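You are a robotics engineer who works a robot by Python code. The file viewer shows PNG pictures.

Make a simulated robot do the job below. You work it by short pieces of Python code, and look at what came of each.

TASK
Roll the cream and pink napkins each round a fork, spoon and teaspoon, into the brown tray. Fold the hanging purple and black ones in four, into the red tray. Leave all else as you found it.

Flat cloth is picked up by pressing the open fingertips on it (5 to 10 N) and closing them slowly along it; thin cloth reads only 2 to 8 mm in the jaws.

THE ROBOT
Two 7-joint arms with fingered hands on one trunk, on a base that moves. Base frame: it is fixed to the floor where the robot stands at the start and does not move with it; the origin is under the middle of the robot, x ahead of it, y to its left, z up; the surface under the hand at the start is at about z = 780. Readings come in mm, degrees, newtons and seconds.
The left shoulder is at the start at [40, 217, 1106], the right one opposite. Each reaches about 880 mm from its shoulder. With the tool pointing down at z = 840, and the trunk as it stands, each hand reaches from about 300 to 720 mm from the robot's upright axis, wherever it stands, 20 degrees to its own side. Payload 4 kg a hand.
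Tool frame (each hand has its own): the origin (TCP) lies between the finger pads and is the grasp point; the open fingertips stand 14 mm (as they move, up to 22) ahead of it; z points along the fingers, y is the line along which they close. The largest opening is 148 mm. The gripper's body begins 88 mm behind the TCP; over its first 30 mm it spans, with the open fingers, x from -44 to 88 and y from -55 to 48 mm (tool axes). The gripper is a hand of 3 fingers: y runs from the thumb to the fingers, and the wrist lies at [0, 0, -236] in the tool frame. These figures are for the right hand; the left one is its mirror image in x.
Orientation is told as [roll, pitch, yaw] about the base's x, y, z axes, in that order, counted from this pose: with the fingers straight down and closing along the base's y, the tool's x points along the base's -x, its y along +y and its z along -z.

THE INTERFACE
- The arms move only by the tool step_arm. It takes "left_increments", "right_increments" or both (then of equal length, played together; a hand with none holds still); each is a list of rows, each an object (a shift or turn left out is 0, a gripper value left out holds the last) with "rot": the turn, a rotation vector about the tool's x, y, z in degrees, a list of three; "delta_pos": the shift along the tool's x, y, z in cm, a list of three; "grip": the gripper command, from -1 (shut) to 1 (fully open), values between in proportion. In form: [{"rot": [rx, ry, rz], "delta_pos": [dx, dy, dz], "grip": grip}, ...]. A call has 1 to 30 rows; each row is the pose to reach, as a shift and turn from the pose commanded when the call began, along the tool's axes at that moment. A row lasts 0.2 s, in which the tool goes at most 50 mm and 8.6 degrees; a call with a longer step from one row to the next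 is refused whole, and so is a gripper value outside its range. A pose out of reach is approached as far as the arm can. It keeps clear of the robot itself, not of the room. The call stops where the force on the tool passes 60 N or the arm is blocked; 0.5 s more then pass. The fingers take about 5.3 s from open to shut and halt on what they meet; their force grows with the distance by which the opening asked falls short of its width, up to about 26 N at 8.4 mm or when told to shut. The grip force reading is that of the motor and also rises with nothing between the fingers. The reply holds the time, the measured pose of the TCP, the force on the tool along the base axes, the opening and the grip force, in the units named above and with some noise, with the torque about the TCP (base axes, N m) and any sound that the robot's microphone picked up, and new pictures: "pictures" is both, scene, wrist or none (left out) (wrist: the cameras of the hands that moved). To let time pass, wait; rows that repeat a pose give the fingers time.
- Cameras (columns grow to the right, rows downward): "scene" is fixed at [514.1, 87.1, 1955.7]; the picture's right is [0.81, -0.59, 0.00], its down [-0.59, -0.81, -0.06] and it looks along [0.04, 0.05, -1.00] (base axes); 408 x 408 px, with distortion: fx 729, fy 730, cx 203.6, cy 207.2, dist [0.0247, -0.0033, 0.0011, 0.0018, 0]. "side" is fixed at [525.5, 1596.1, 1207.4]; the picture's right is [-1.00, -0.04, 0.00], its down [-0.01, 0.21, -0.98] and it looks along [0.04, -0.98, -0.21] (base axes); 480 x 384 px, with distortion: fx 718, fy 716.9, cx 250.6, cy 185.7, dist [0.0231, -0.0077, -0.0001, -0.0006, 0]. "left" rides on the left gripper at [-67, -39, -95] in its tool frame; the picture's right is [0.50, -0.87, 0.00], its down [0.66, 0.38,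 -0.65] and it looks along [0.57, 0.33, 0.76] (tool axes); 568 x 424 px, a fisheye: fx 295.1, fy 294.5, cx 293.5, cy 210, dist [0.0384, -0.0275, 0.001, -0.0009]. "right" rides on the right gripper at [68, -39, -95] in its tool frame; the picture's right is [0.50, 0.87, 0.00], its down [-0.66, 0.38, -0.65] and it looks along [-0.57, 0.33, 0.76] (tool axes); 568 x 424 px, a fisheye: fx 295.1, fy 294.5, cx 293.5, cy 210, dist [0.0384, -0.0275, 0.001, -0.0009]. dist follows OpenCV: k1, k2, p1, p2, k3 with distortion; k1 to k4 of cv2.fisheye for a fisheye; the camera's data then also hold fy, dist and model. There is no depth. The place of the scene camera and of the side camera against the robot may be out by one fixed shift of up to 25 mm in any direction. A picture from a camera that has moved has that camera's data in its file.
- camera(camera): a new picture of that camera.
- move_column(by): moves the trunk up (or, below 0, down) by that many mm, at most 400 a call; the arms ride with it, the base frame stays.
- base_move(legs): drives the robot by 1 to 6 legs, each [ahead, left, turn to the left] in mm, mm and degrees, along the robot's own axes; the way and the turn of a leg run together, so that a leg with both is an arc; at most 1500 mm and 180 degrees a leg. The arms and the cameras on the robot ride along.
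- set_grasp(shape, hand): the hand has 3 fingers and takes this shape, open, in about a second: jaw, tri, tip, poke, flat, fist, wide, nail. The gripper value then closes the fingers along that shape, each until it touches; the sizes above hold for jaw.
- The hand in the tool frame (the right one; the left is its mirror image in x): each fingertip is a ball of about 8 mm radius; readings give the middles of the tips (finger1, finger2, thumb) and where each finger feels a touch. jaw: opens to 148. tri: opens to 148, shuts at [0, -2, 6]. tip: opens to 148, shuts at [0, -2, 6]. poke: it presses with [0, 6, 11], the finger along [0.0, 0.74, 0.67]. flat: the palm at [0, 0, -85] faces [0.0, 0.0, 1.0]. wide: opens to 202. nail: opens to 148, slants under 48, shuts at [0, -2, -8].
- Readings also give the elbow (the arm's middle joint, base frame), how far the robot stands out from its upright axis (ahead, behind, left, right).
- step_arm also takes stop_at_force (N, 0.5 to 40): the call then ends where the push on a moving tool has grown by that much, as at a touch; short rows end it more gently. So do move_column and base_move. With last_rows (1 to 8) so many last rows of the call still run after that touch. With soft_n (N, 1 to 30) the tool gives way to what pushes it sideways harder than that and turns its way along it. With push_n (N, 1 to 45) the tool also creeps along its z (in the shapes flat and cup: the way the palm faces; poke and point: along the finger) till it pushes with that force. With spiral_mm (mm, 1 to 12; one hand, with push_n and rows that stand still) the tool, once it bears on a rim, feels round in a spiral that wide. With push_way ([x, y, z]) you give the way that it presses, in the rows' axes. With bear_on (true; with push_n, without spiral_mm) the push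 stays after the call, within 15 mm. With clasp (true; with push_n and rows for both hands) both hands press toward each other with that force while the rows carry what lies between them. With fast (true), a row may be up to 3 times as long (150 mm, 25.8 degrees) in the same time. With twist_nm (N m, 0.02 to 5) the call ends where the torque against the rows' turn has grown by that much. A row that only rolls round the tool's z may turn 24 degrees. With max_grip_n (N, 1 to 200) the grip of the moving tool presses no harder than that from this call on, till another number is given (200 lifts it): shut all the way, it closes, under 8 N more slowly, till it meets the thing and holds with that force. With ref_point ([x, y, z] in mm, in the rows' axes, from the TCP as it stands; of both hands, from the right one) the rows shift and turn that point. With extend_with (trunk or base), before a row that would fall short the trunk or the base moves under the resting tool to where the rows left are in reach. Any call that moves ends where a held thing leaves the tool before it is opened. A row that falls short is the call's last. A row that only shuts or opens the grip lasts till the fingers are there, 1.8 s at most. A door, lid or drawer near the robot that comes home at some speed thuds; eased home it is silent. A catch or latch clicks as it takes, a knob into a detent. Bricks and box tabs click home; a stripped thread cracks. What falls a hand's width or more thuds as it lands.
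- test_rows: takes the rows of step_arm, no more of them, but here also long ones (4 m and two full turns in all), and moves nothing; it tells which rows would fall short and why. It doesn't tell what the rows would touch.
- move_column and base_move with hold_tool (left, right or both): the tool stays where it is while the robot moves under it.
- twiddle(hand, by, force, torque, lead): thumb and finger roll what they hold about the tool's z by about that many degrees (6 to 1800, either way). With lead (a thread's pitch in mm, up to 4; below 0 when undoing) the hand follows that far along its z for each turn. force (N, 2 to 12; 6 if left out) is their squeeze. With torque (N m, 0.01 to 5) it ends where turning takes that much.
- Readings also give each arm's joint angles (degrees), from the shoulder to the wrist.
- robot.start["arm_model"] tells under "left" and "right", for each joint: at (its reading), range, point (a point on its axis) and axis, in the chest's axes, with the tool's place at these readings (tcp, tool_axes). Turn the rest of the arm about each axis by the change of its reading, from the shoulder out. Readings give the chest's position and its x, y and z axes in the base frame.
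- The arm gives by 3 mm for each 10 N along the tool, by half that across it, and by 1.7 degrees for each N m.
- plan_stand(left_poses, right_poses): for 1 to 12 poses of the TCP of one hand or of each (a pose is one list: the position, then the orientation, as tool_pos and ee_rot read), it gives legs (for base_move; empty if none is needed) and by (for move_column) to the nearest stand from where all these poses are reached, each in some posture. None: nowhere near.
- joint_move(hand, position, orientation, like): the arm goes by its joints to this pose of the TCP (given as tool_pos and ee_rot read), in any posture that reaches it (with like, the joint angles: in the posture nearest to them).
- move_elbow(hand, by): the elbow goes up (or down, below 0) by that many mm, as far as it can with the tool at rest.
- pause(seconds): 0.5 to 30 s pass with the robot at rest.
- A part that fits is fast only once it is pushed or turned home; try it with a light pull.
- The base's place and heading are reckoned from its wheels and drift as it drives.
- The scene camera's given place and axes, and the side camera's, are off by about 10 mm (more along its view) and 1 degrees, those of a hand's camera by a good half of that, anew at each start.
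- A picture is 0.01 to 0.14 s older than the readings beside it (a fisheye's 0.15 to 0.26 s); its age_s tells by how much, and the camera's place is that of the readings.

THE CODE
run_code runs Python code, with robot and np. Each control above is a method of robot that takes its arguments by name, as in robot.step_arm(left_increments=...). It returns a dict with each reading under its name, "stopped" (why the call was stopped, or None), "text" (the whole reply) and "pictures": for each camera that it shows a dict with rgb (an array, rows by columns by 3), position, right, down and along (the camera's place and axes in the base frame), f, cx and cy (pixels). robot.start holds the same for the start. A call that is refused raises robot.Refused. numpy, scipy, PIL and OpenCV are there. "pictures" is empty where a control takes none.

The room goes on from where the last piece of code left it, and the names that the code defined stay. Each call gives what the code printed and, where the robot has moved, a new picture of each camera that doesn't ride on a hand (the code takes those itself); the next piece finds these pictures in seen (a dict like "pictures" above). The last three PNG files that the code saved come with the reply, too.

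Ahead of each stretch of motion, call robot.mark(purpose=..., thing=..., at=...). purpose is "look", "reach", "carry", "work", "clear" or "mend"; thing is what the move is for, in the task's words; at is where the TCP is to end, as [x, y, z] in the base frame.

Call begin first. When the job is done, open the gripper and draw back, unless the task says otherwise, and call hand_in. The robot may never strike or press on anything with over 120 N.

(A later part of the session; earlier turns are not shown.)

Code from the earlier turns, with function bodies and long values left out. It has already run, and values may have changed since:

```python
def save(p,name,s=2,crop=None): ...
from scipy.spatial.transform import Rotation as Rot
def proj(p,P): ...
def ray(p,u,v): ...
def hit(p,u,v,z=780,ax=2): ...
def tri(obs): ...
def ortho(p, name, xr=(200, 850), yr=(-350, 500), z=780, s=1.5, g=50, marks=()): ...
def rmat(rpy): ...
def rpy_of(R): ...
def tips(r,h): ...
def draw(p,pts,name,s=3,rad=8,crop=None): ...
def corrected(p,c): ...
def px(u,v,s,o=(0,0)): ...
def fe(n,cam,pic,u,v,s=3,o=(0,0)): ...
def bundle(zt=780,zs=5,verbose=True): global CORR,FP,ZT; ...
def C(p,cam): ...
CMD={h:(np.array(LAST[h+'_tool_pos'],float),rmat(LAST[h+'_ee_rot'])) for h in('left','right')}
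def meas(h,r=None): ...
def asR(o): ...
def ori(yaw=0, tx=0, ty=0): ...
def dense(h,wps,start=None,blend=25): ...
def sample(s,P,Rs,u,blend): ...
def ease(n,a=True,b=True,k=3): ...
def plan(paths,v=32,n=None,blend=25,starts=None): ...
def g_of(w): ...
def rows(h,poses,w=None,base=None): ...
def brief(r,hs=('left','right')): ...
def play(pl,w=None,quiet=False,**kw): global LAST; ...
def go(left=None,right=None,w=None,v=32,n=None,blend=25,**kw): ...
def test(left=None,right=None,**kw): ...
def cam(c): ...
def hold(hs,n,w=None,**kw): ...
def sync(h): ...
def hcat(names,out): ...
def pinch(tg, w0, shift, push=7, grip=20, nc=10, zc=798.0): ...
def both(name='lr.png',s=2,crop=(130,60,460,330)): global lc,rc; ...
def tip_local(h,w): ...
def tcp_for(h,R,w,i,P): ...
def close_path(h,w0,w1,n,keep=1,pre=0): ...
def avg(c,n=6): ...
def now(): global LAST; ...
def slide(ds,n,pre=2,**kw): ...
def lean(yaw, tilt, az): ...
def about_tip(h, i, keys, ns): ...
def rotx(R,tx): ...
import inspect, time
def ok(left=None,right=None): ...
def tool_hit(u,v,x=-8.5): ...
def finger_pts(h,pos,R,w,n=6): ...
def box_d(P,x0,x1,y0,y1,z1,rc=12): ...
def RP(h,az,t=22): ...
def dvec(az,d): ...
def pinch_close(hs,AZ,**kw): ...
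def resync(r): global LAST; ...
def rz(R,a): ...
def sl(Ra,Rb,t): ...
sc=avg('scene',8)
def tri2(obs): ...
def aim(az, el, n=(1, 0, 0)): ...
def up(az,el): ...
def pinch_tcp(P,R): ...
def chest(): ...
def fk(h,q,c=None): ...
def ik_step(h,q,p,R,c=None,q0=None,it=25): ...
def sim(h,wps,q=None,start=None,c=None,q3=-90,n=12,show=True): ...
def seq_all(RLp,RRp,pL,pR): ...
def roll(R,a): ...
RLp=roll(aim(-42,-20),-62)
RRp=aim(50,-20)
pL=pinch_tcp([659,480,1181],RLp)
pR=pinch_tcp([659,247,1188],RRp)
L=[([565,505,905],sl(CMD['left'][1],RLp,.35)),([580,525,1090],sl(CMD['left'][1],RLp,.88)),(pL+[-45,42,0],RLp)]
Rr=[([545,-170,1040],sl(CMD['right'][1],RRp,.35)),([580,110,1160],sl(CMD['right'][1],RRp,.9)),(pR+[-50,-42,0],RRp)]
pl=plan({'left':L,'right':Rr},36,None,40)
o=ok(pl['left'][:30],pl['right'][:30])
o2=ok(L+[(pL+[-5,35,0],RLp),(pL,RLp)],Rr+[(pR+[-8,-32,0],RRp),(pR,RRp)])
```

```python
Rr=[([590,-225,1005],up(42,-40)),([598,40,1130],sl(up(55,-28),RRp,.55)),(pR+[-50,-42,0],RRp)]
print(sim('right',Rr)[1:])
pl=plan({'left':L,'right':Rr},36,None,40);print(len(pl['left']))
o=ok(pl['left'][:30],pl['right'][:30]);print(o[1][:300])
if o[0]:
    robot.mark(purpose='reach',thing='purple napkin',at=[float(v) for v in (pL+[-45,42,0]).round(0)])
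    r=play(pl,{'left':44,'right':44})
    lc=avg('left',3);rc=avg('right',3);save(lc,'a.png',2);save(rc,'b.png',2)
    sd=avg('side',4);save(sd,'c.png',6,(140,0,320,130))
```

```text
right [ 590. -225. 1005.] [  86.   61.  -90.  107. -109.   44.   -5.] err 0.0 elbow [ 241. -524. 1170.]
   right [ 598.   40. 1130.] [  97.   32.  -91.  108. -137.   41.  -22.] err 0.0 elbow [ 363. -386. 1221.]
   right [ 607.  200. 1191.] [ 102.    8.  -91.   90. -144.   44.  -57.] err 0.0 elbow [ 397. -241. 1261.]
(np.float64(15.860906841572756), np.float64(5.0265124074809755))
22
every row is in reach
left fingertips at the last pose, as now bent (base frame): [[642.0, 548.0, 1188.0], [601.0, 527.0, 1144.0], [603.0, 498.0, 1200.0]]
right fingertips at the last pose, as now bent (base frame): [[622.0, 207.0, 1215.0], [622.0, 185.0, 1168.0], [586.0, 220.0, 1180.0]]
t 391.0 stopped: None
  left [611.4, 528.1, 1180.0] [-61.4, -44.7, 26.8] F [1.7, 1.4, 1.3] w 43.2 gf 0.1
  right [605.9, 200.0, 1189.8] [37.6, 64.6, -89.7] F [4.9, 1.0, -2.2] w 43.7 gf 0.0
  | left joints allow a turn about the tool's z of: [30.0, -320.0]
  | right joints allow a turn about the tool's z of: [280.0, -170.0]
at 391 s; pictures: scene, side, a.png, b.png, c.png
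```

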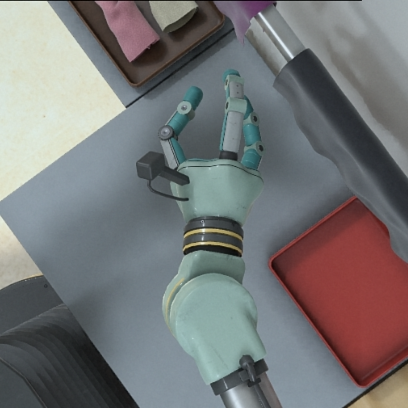

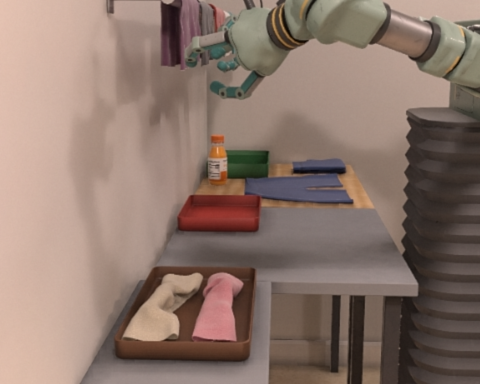

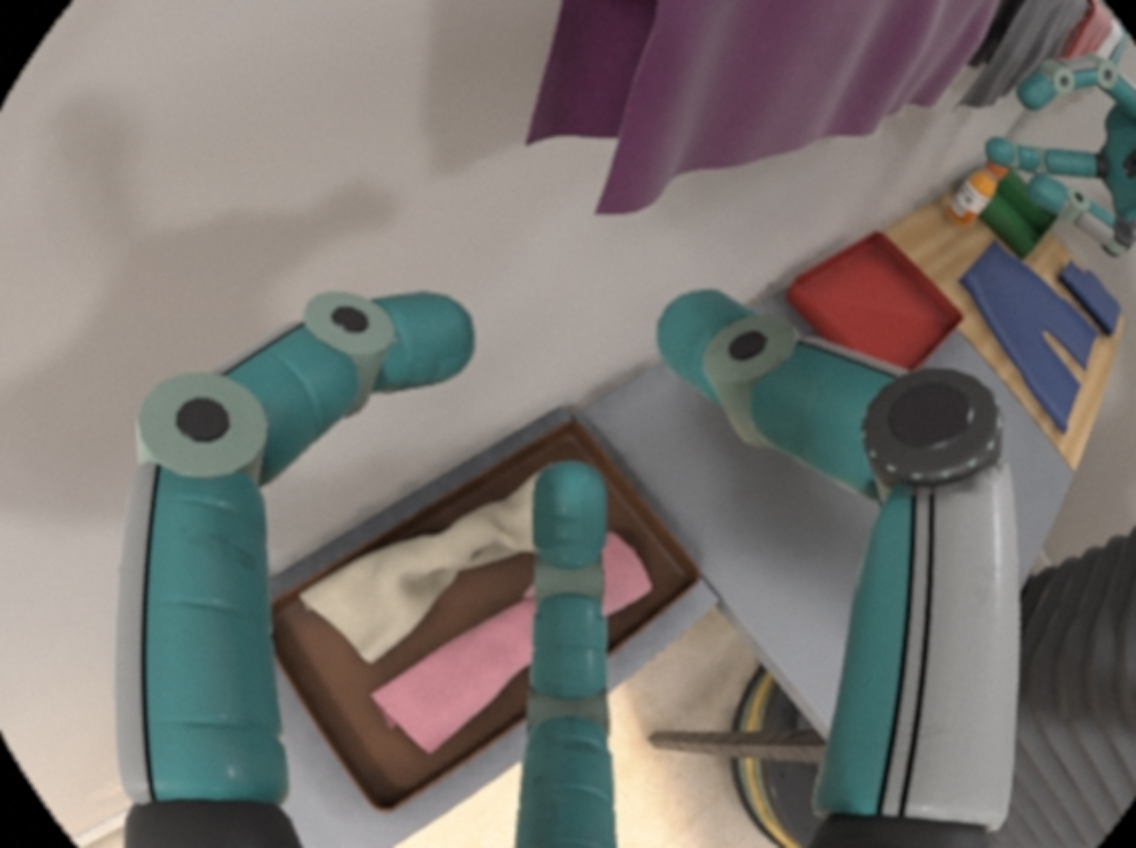

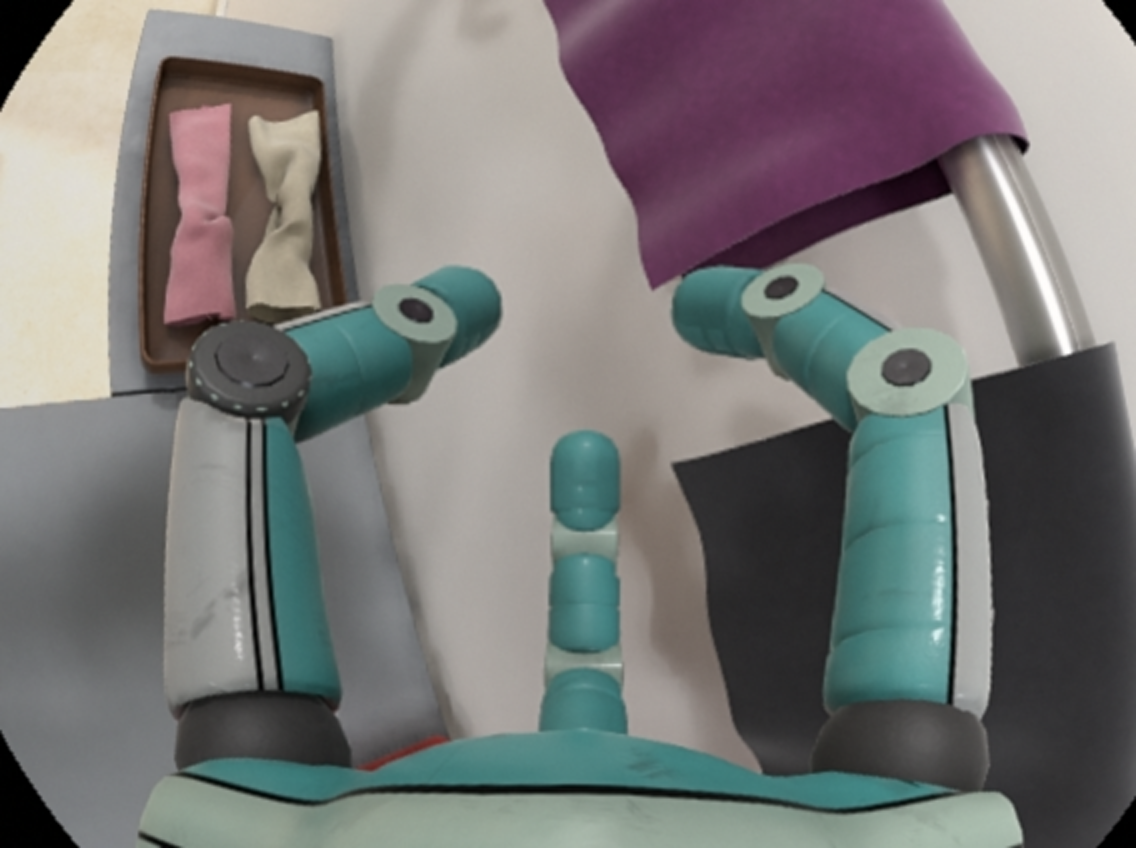

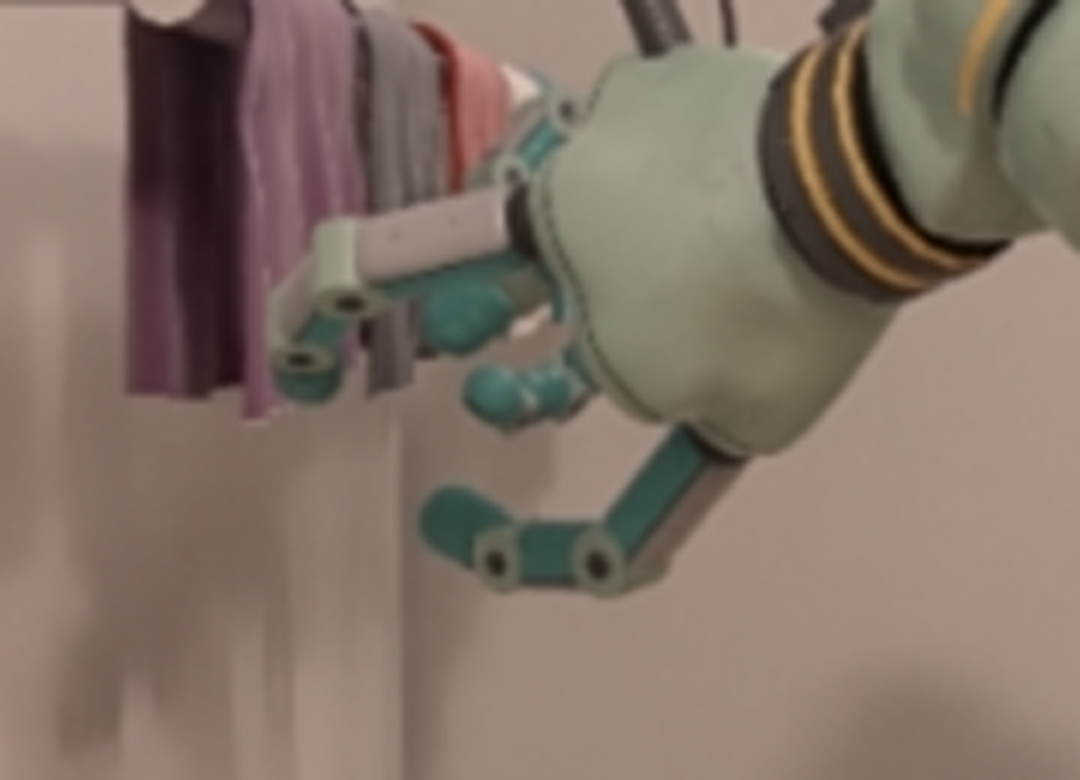

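```python
print('L front',tri2([(lc,(595/2,213/2)),(sd,px(355,705,10,(145,0)))]))
print('L back',tri2([(lc,(527/2,144/2)),(sd,px(163,658,10,(145,0)))]))
print('R front',tri2([(rc,(651/2,290/2)),(sc,px(218,228,5,(200,0))),(sd,px(540,612,10,(145,0)))]))
print('R front rc+lc',tri2([(rc,(651/2,290/2)),(lc,(932/2,106/2))]))
print('black L',tri2([(rc,(672/2,464/2)),(sc,px(366,428,5,(200,0))),(sd,px(563,665,10,(145,0)))]))
for uv in[(700,266),(780,255),(850,225),(950,192)]:
    print('back edge at y=232',hit(rc,uv[0]/2,uv[1]/2,232,1).round(0),hit(rc,uv[0]/2,uv[1]/2,226,1).round(0))
for uv in[(700,262),(760,232),(830,195),(940,155)]:
    print('front edge at y=232',hit(rc,uv[0]/2,uv[1]/2,232,1).round(0))
for uv in[(640,240),(635,205),(600,135)]: print('R bottom edge at z=1175',hit(rc,uv[0]/2,uv[1]/2,1175,2).round(0))
for uv in[(635,212),(665,190),(700,168)]: print('L bottom edge at z=1168',hit(lc,uv[0]/2,uv[1]/2,1168,2).round(0))
save(rc,'a.png',5,(290,50,530,200))
```

```text
L front (array([ 663.14706399,  474.50594051, 1168.70046191]), [1.1, 1.1])
L back (array([ 691.91471212,  479.79294695, 1176.07401511]), [1.0, 1.0])
R front (array([ 659.22328541,  231.115004  , 1175.72046008]), [0.9, 1.5, 1.0])
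R front rc+lc (array([ 660.61957818,  230.75713088, 1176.0069809 ]), [0.4, 0.4])
black L (array([ 660.97387445,  178.08184925, 1164.04028087]), [0.6, 1.0, 0.7])
back edge at y=232 [ 665.  232. 1192.] [ 649.  226. 1201.]
back edge at y=232 [ 689.  232. 1208.] [ 671.  226. 1215.]
back edge at y=232 [ 692.  232. 1233.] [ 673.  226. 1237.]
back edge at y=232 [ 703.  232. 1265.] [ 683.  226. 1266.]
front edge at y=232 [ 662.  232. 1194.]
front edge at y=232 [ 663.  232. 1215.]
front edge at y=232 [ 662.  232. 1238.]
front edge at y=232 [ 670.  232. 1268.]
R bottom edge at z=1175 [ 664.  249. 1175.]
R bottom edge at z=1175 [ 668.  263. 1175.]
R bottom edge at z=1175 [ 661.  291. 1175.]
L bottom edge at z=1168 [ 660.  462. 1168.]
L bottom edge at z=1168 [ 664.  445. 1168.]
L bottom edge at z=1168 [ 668.  424. 1168.]
at 391 s; pictures: a.png
```

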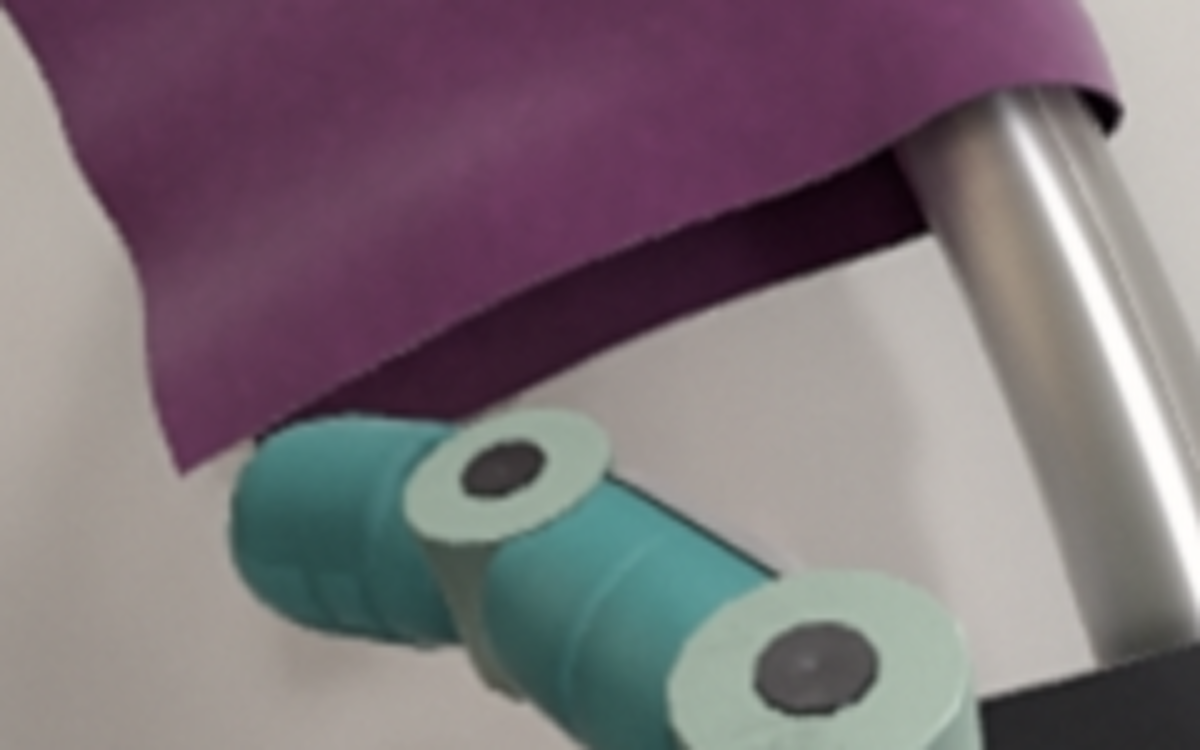

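```python
pL=pinch_tcp([661,460,1182],RLp);pR=pinch_tcp([662,246,1189],RRp);print(pL.round(1),pR.round(1))
eL=meas('left')[0]-CMD['left'][0];eR=meas('right')[0]-CMD['right'][0];print(eL.round(1),eR.round(1))
L=[(pL+[-22,48,0]-eL,RLp),(pL+[-8,32,0]-eL,RLp),(pL+[-6,0,0]-eL,RLp)]
Rr=[(pR+[-20,-39,0]-eR,RRp),(pR+[-3,-31,0]-eR,RRp),(pR+[0,0,0]-eR,RRp)]
o=ok(L,Rr);print(o[1][:400])
if o[0]:
    robot.mark(purpose='reach',thing='purple napkin',at=[float(v) for v in pL.round(0)])
    r=go(left=L,right=Rr,w={'left':44,'right':44},v=14,blend=10)
    both('lr.png',2,(100,20,480,340))
    sd2=avg('side',4);save(sd2,'c.png',8,(140,0,280,110))
    sc2=avg('scene',4);save(sc2,'b.png',6,(190,0,340,130))
```

```text
[ 657.5  465.2 1182.8] [ 660.   240.6 1191.6]
[ 0.9  0.9 -1.8] [-1.1  0.4 -0.8]
every row is in reach
left fingertips at the last pose, as now bent (base frame): [[676.0, 480.0, 1189.0], [644.0, 464.0, 1153.0], [645.0, 440.0, 1199.0]]
right fingertips at the last pose, as now bent (base frame): [[676.0, 248.0, 1217.0], [676.0, 225.0, 1170.0], [640.0, 261.0, 1182.0]]
t 393.9 stopped: None
  left [651.2, 464.7, 1182.4] [-61.5, -44.7, 26.8] F [1.8, 2.0, 1.5] w 43.2 gf 0.1
  right [661.4, 240.6, 1191.9] [37.4, 64.5, -89.8] F [4.5, 0.9, -2.4] w 43.7 gf 0.0
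  | left joints allow a turn about the tool's z of: [40.0, -310.0]
  | right joints allow a turn about the tool's z of: [290.0, -190.0]
at 394 s; pictures: scene, side, lr.png, c.png, b.png
```

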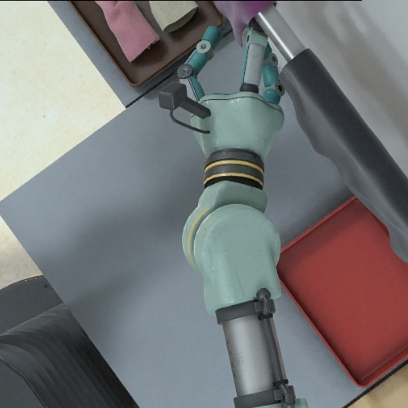

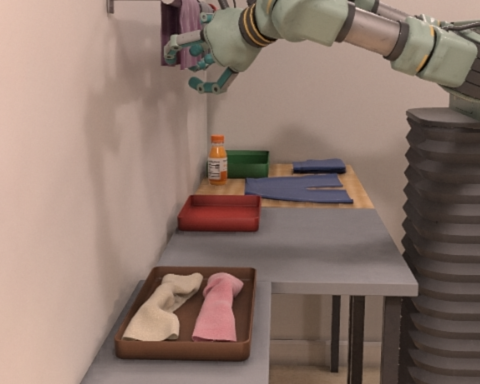

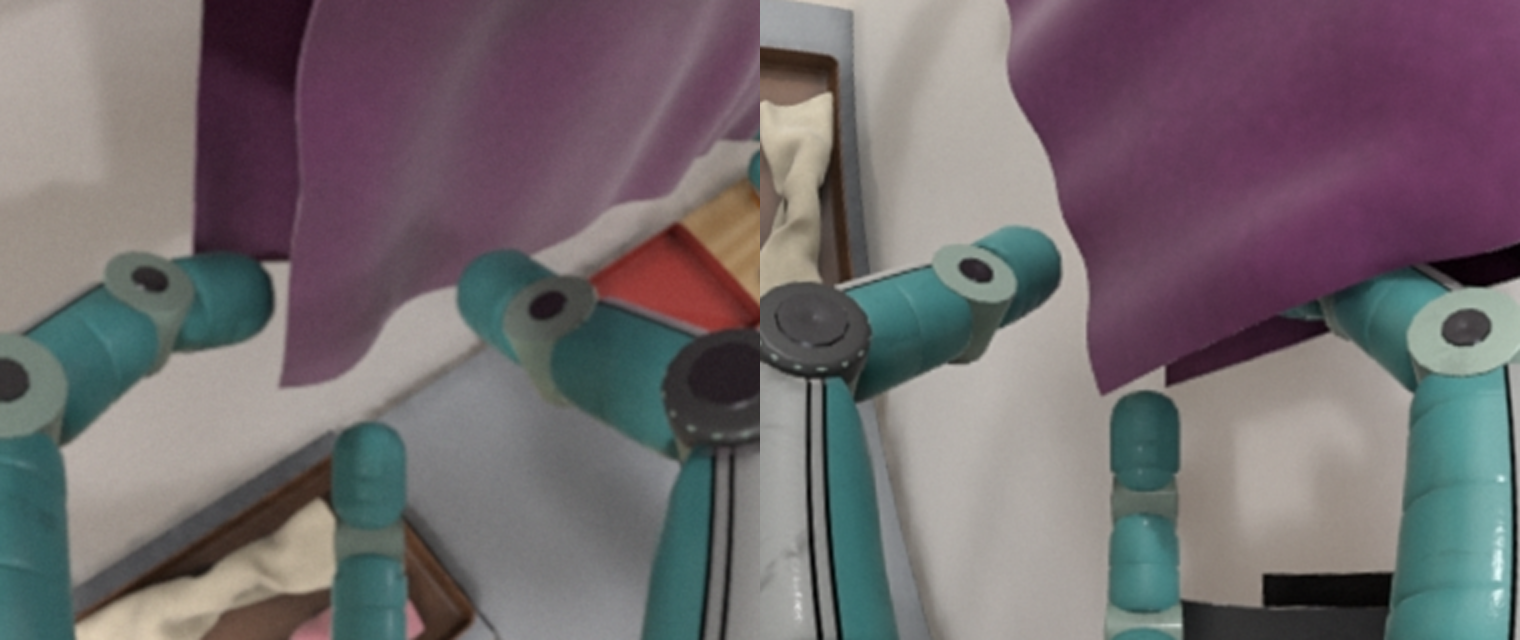

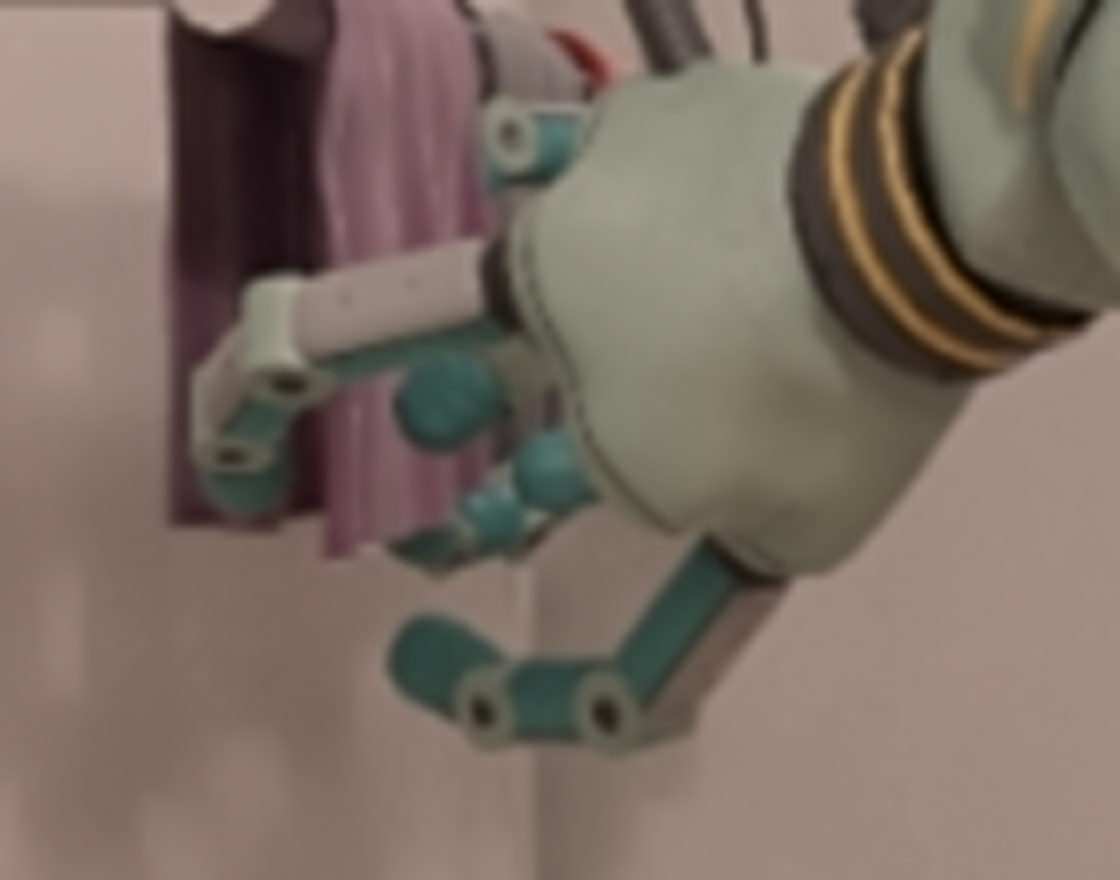

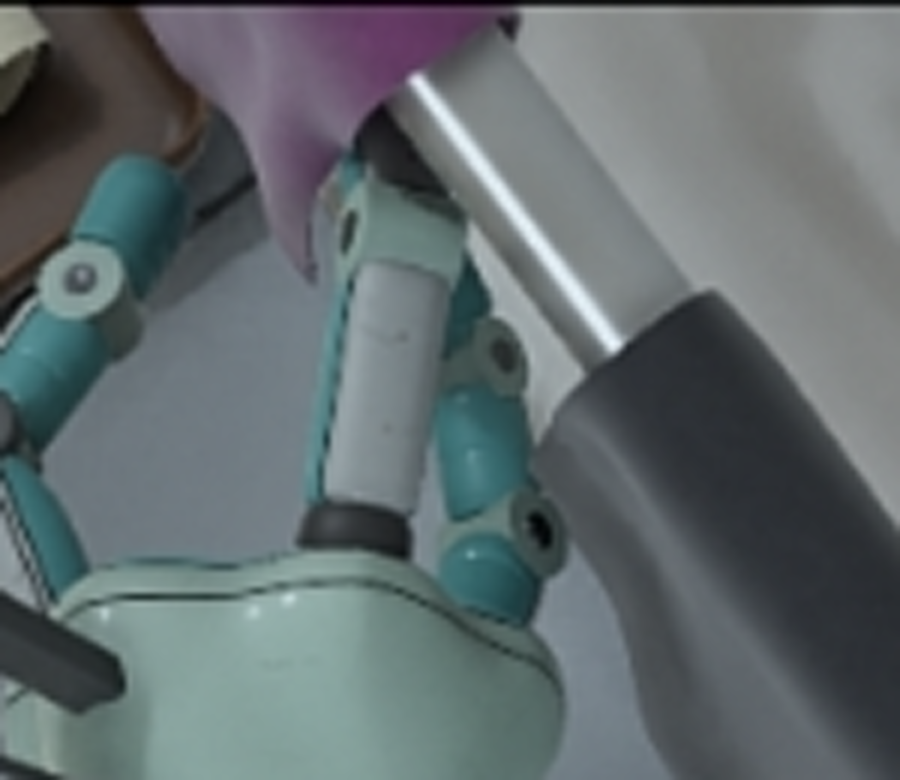

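```python
W=[36,28,20,12,4,0,0,0]
dl=np.array([6,-1,1.5]);dr=np.array([-1,1,0.5])
pl={'left':[(CMD['left'][0]+dl*min(1,(i+1)/5),RLp) for i in range(8)],'right':[(CMD['right'][0]+dr*min(1,(i+1)/5),RRp) for i in range(8)]}
r=play(pl,{'left':W,'right':W},max_grip_n=26)
print(r['left_fingertips'],r['right_fingertips'])
both('lr.png',2,(100,20,480,340))
```

```text
t 396.4 stopped: None
  left [657.1, 464.0, 1183.7] [-61.5, -44.7, 26.8] F [1.3, 1.7, 1.4] w 7.8 gf 26.3
  right [659.5, 241.5, 1192.1] [37.5, 64.5, -89.7] F [5.1, 1.3, -2.5] w 6.2 gf 25.8
  | left joints allow a turn about the tool's z of: [40.0, -310.0]
  | right joints allow a turn about the tool's z of: [290.0, -190.0]
[[-7.3, 4.2, 3.0], [5.2, 2.4, 3.6], [-0.3, -6.7, 3.4]] [[7.3, 4.3, 4.4], [-6.2, 5.0, 3.2], [-0.4, -7.0, 3.4]]
at 396 s; pictures: scene, side, lr.png
```

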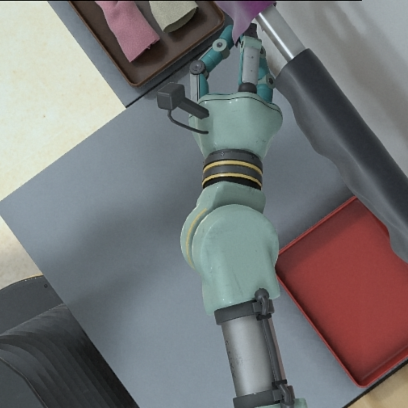

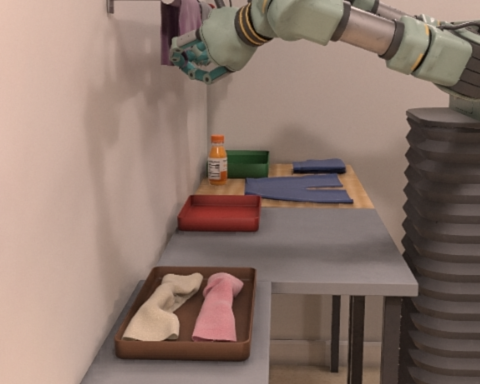

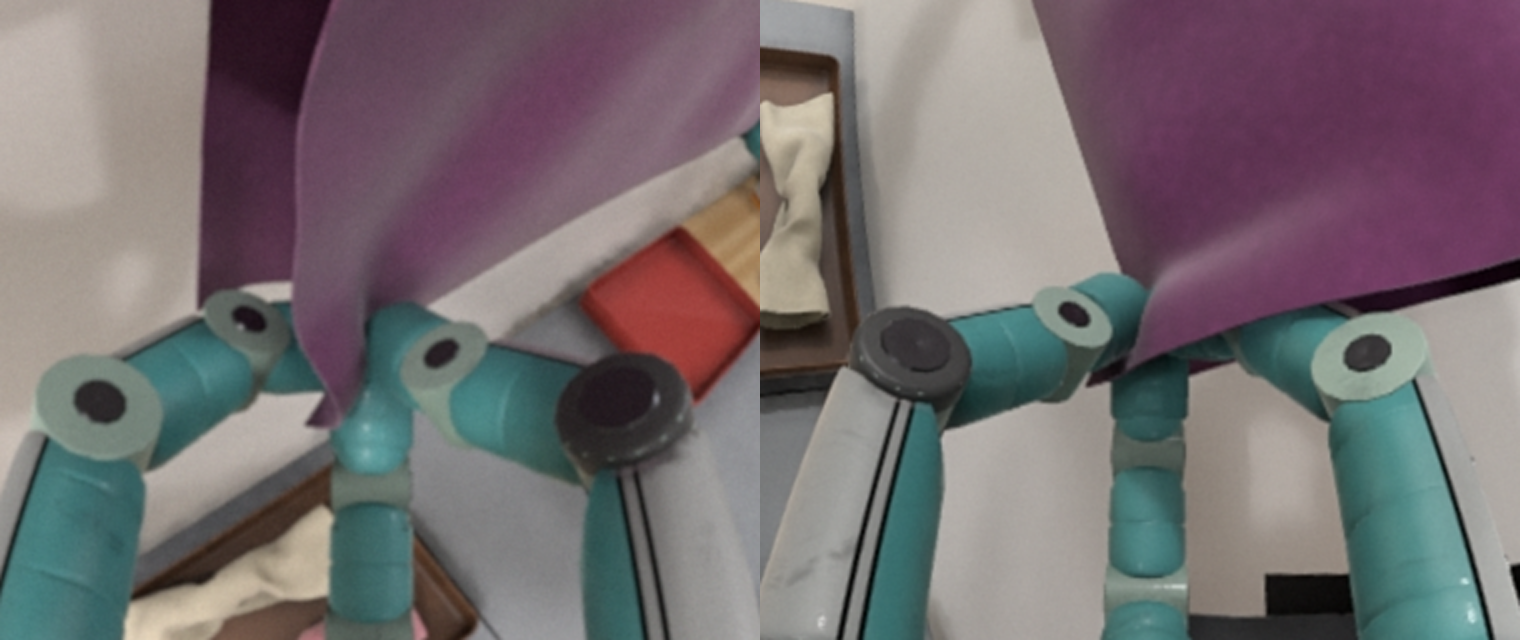

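```python
PIN=np.array([0,-1,3.5])
def rv(ax,a): return Rot.from_rotvec(np.array(ax,float)*np.radians(a)).as_matrix()
G={'left':dict(R0=RLp,b0=48,s=1),'right':dict(R0=RRp,b0=40,s=-1)}
def cloth_R(h,th,be,tw):
    # th: turn about the held edge (0 cloth leaves upward, 90 forward); be: bend off the edge; tw: twist toward the cloth
    g=G[h];s=g['s']
    R=rv([0,0,1],-s*g['b0'])@g['R0']      # fingers along the held edge
    R=rv([1,0,0],-s*tw)@R
    R=rv([0,0,1],s*be)@R
    return rv([0,1,0],th)@R
def cp(h,P,th,be,tw):
    R=cloth_R(h,th,be,tw);return (np.array(P,float)-R@PIN,R)
for h in G:
    print(h,np.allclose(cloth_R(h,0,G[h]['b0'],0),G[h]['R0']),cloth_R(h,90,45,38)[:,2].round(2),cloth_R(h,90,45,38)[:,1].round(2),(CMD[h][0]+CMD[h][1]@PIN).round(1))
keys=[(628,1177,22,46,8),(560,1152,50,45,22),(500,1120,72,45,33),(465,1100,90,45,38)]
L=[cp('left',[x,460,z-2],th,be,tw) for x,z,th,be,tw in keys]
Rr=[cp('right',[x,246,z+2],th,be,tw) for x,z,th,be,tw in keys]
L2=[cp('left',[480,15,1085],90,45,38),cp('left',[560,15,1050],90,45,38),cp('left',[680,15,910],90,45,38),cp('left',[590,15,830],90,60,25)]
R2=[cp('right',[480,-199,1085],90,45,38),cp('right',[560,-199,1050],90,45,38),cp('right',[680,-199,910],90,45,38),cp('right',[590,-199,812],90,65,25)]
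print(sim('left',L+L2)[1:]);print(sim('right',Rr+R2)[1:])
print(ok(L+L2,Rr+R2)[1].split('\n')[0][:500])
```

```text
left True [ 0.31 -0.67 -0.67] [-0.63  0.39 -0.68] [ 658.7  460.4 1185.6]
right True [ 0.31  0.67 -0.67] [ 0.26 -0.74 -0.62] [ 661.4  244.2 1191.4]
   left [ 626.  463. 1176.] [ 103.   62.  -91.   47.  -62.   88. -124.] err 0.0 elbow [ 235.  525. 1226.]
   left [ 558.  463. 1151.] [ 103.   71.  -90.   62.  -66.   91. -102.] err 0.0 elbow [ 182.  555. 1214.]
   left [ 498.  463. 1119.] [102.  80. -90.  76. -70.  91. -83.] err 0.0 elbow [ 129.  573. 1200.]
   left [ 463.  463. 1100.] [103.  82. -90.  78. -78. 100. -73.] err 0.0 elbow [ 121.  575. 1199.]
   left [ 478.   18. 1087.] [ 101.   43.  -91.  122. -109.   53.   30.] err 0.0 elbow [ 325.  444. 1234.]
   left [ 558.   18. 1052.] [  94.   38.  -90.  104. -101.   51.   12.] err 0.1 elbow [ 347.  419. 1202.]
   left [678.  18. 912.] [ 78.  24. -89.  65. -83.  47. -26.] err 0.0 elbow [ 381.  337. 1113.]
   left [589.  17. 833.] [  75.   23.  -91.   73. -101.   63.  -20.] err 0.0 elbow [ 377.  331. 1091.]
(np.float64(21.301258299235855), np.float64(25.087923658266774))
   right [ 627.  243. 1181.] [ 103.   -1.  -89.   75. -128.   47.  -58.] err 0.0 elbow [ 396. -179. 1263.]
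   right [ 559.  243. 1155.] [ 102.    2.  -89.   88. -130.   51.  -33.] err 0.0 elbow [ 398. -199. 1261.]
   right [ 499.  243. 1124.] [ 102.    2.  -89.   98. -135.   59.  -12.] err 0.0 elbow [ 399. -199. 1256.]
   right [ 464.  243. 1104.] [ 102.    2.  -89.   99. -125.   59.   -6.] err 0.0 elbow [ 399. -195. 1258.]
   right [ 479. -202. 1087.] [ 99.  69. -90. 116. -82.  60. -72.] err 0.0 elbow [ 199. -544. 1209.]
   right [ 559. -202. 1052.] [ 94.  59. -90.  99. -79.  59. -83.] err 0.1 elbow [ 253. -514. 1196.]
   right [ 679. -202.  912.] [  78.   39.  -89.   57.  -67.   60. -115.] err 0.0 elbow [ 338. -420. 1122.]
   right [ 590. -201.  815.] [ 74.  40. -91.  72. -97.  69. -98.] err 0.0 elbow [ 330. -425. 1100.]
(np.float64(20.825874232827687), np.float64(25.95670130451729))
every row is in reach
at 396 s; pictures: scene, side
```

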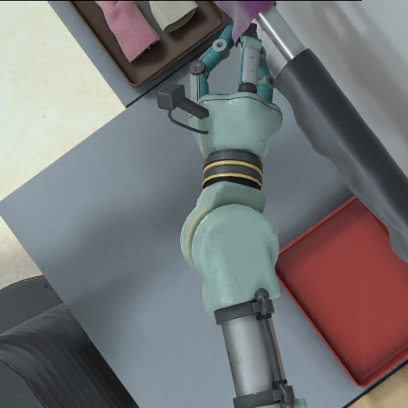

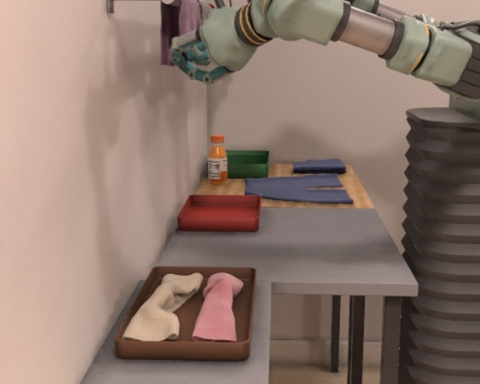

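```python
robot.mark(purpose='carry',thing='purple napkin',at=[463,463,1100])
r=go(left=L,right=Rr,w={'left':0,'right':0},v=24,blend=25)
both('lr.png',2,(100,20,480,340))
sd=avg('side',3);save(sd,'c.png',4,(140,0,420,280))
```

```text
t 400.4 stopped: None
  left [463.6, 463.1, 1097.0] [-45.2, 17.7, 41.1] F [1.3, -0.6, 1.6] w 7.8 gf 25.7
  right [463.5, 242.7, 1102.2] [-42.7, 24.0, 178.9] F [3.6, 2.2, -1.5] w 5.2 gf 25.9
  | left joints allow a turn about the tool's z of: [100.0, -240.0]
  | right joints allow a turn about the tool's z of: [210.0, -270.0]
at 403 s; pictures: scene, side, lr.png, c.png
```

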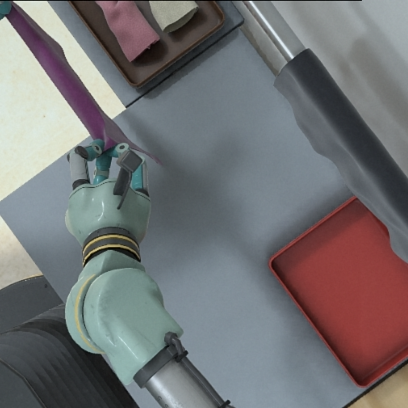

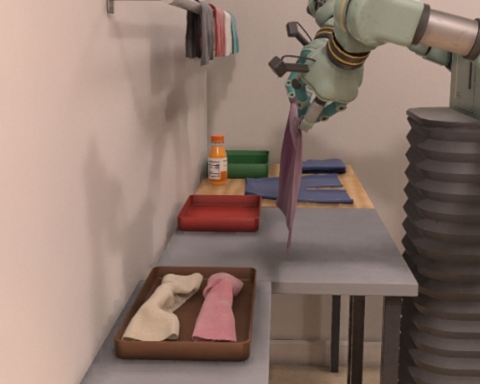

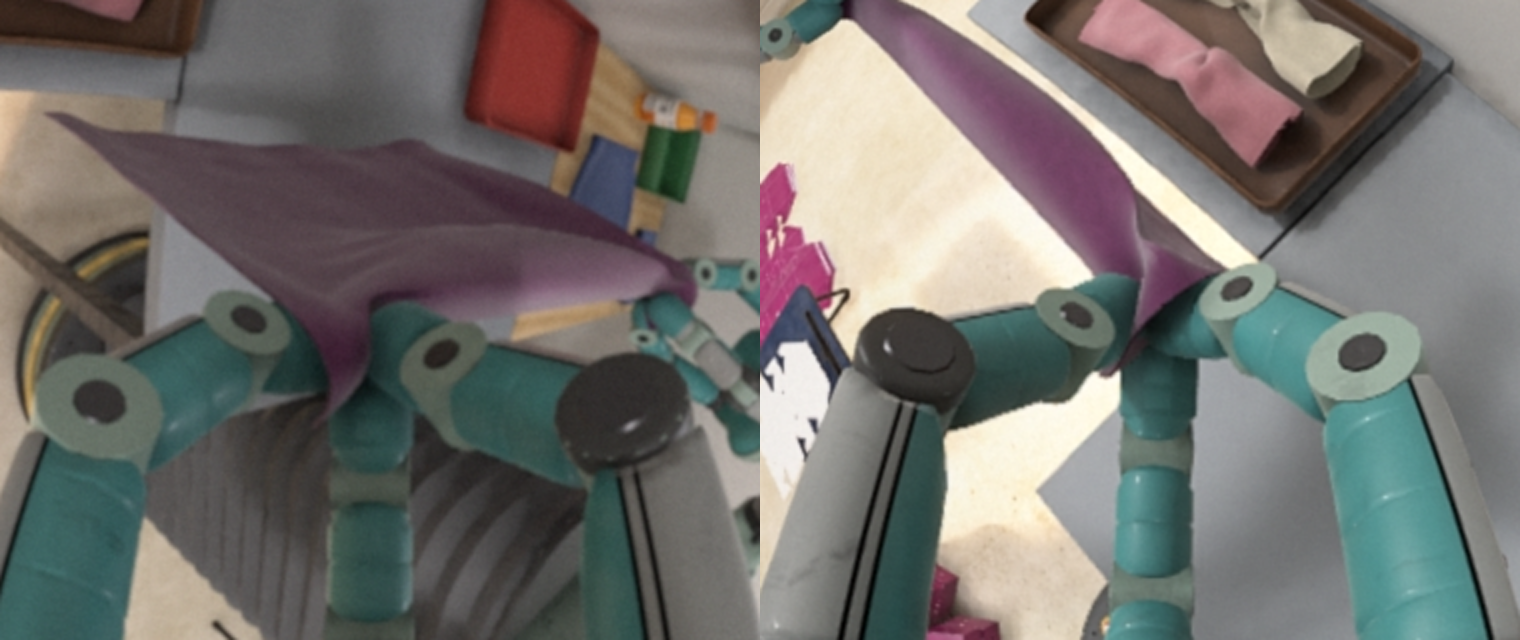

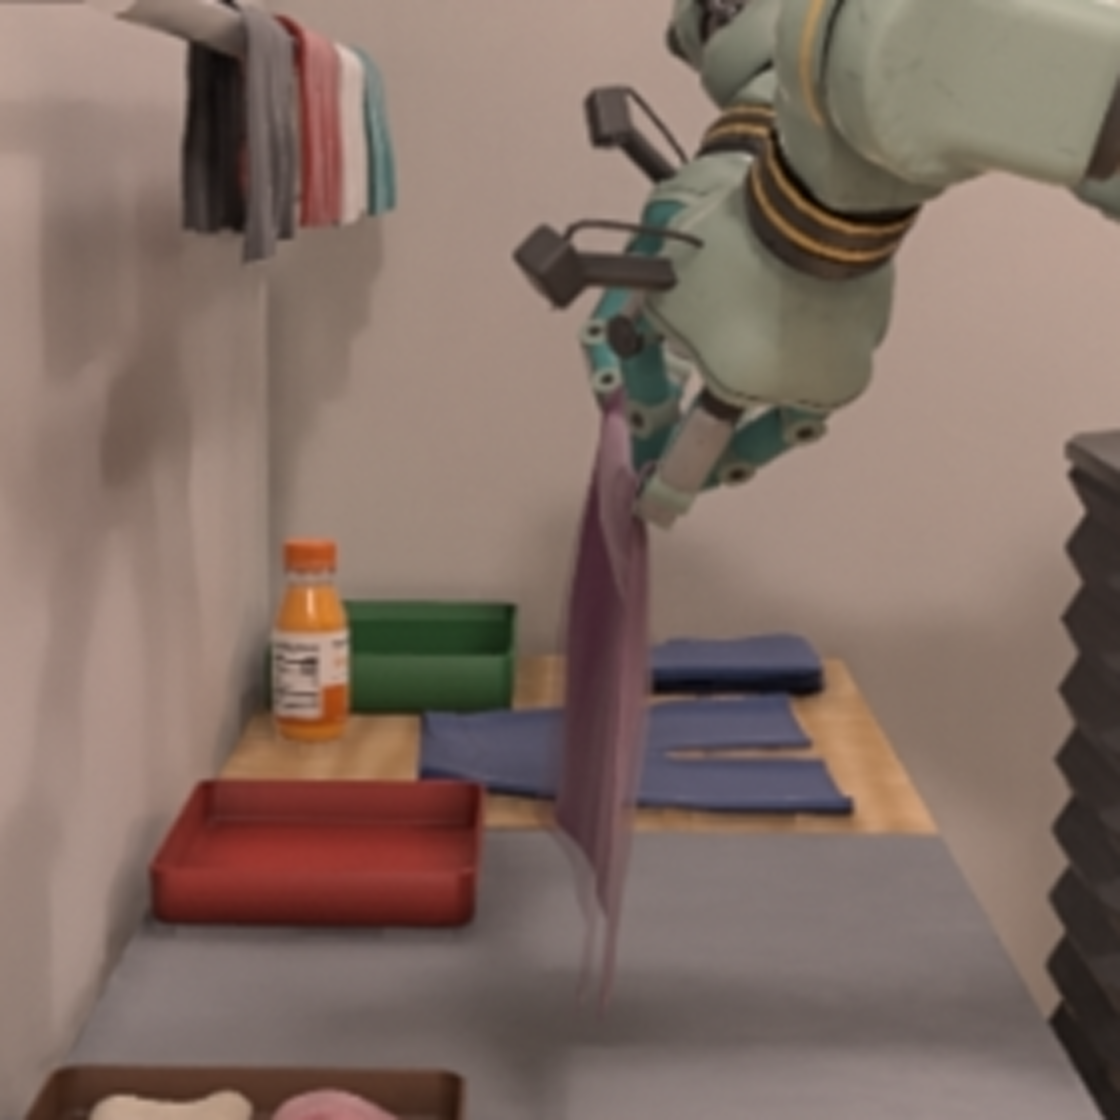

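```python
print('bottom L',hit(sd,*px(595,1015,4,(140,0)),478,1).round(0),'bottom R',hit(sd,*px(558,822,4,(140,0)),228,1).round(0))
keys=[(470,-220,1090),(520,-420,1072),(562,-444,1064)]
L=[cp('left',[x,459+dy,z],90,45,38) for x,dy,z in keys]
Rr=[cp('right',[x,247+dy,z+1],90,45,38) for x,dy,z in keys]
o=ok(L,Rr);print(o[1].split('\n')[0][:300])
if o[0]:
    robot.mark(purpose='carry',thing='purple napkin',at=[float(v) for v in L[-1][0].round(0)])
    r=go(left=L,right=Rr,w={'left':0,'right':0},v=32,blend=40)
    time.sleep(2)
    both('lr.png',2,(100,0,520,320))
    sd=avg('side',3);save(sd,'c.png',5,(150,60,370,260))
    sc=avg('scene',3);save(sc,'b.png',4,(190,160,408,408))
```

```text
bottom L [491. 478. 875.] bottom R [506. 228. 897.]
every row is in reach
t 410.9 stopped: None
  left [560.3, 18.1, 1065.0] [-45.1, 17.6, 41.2] F [0.7, 0.2, 1.1] w 7.8 gf 26.1
  right [560.7, -200.3, 1065.7] [-42.7, 24.0, 178.9] F [3.3, 1.3, -1.4] w 4.9 gf 26.1
  | left joints allow a turn about the tool's z of: [180.0, -200.0]
  | right joints allow a turn about the tool's z of: [280.0, -90.0]
at 412 s; pictures: scene, side, lr.png, c.png, b.png
```

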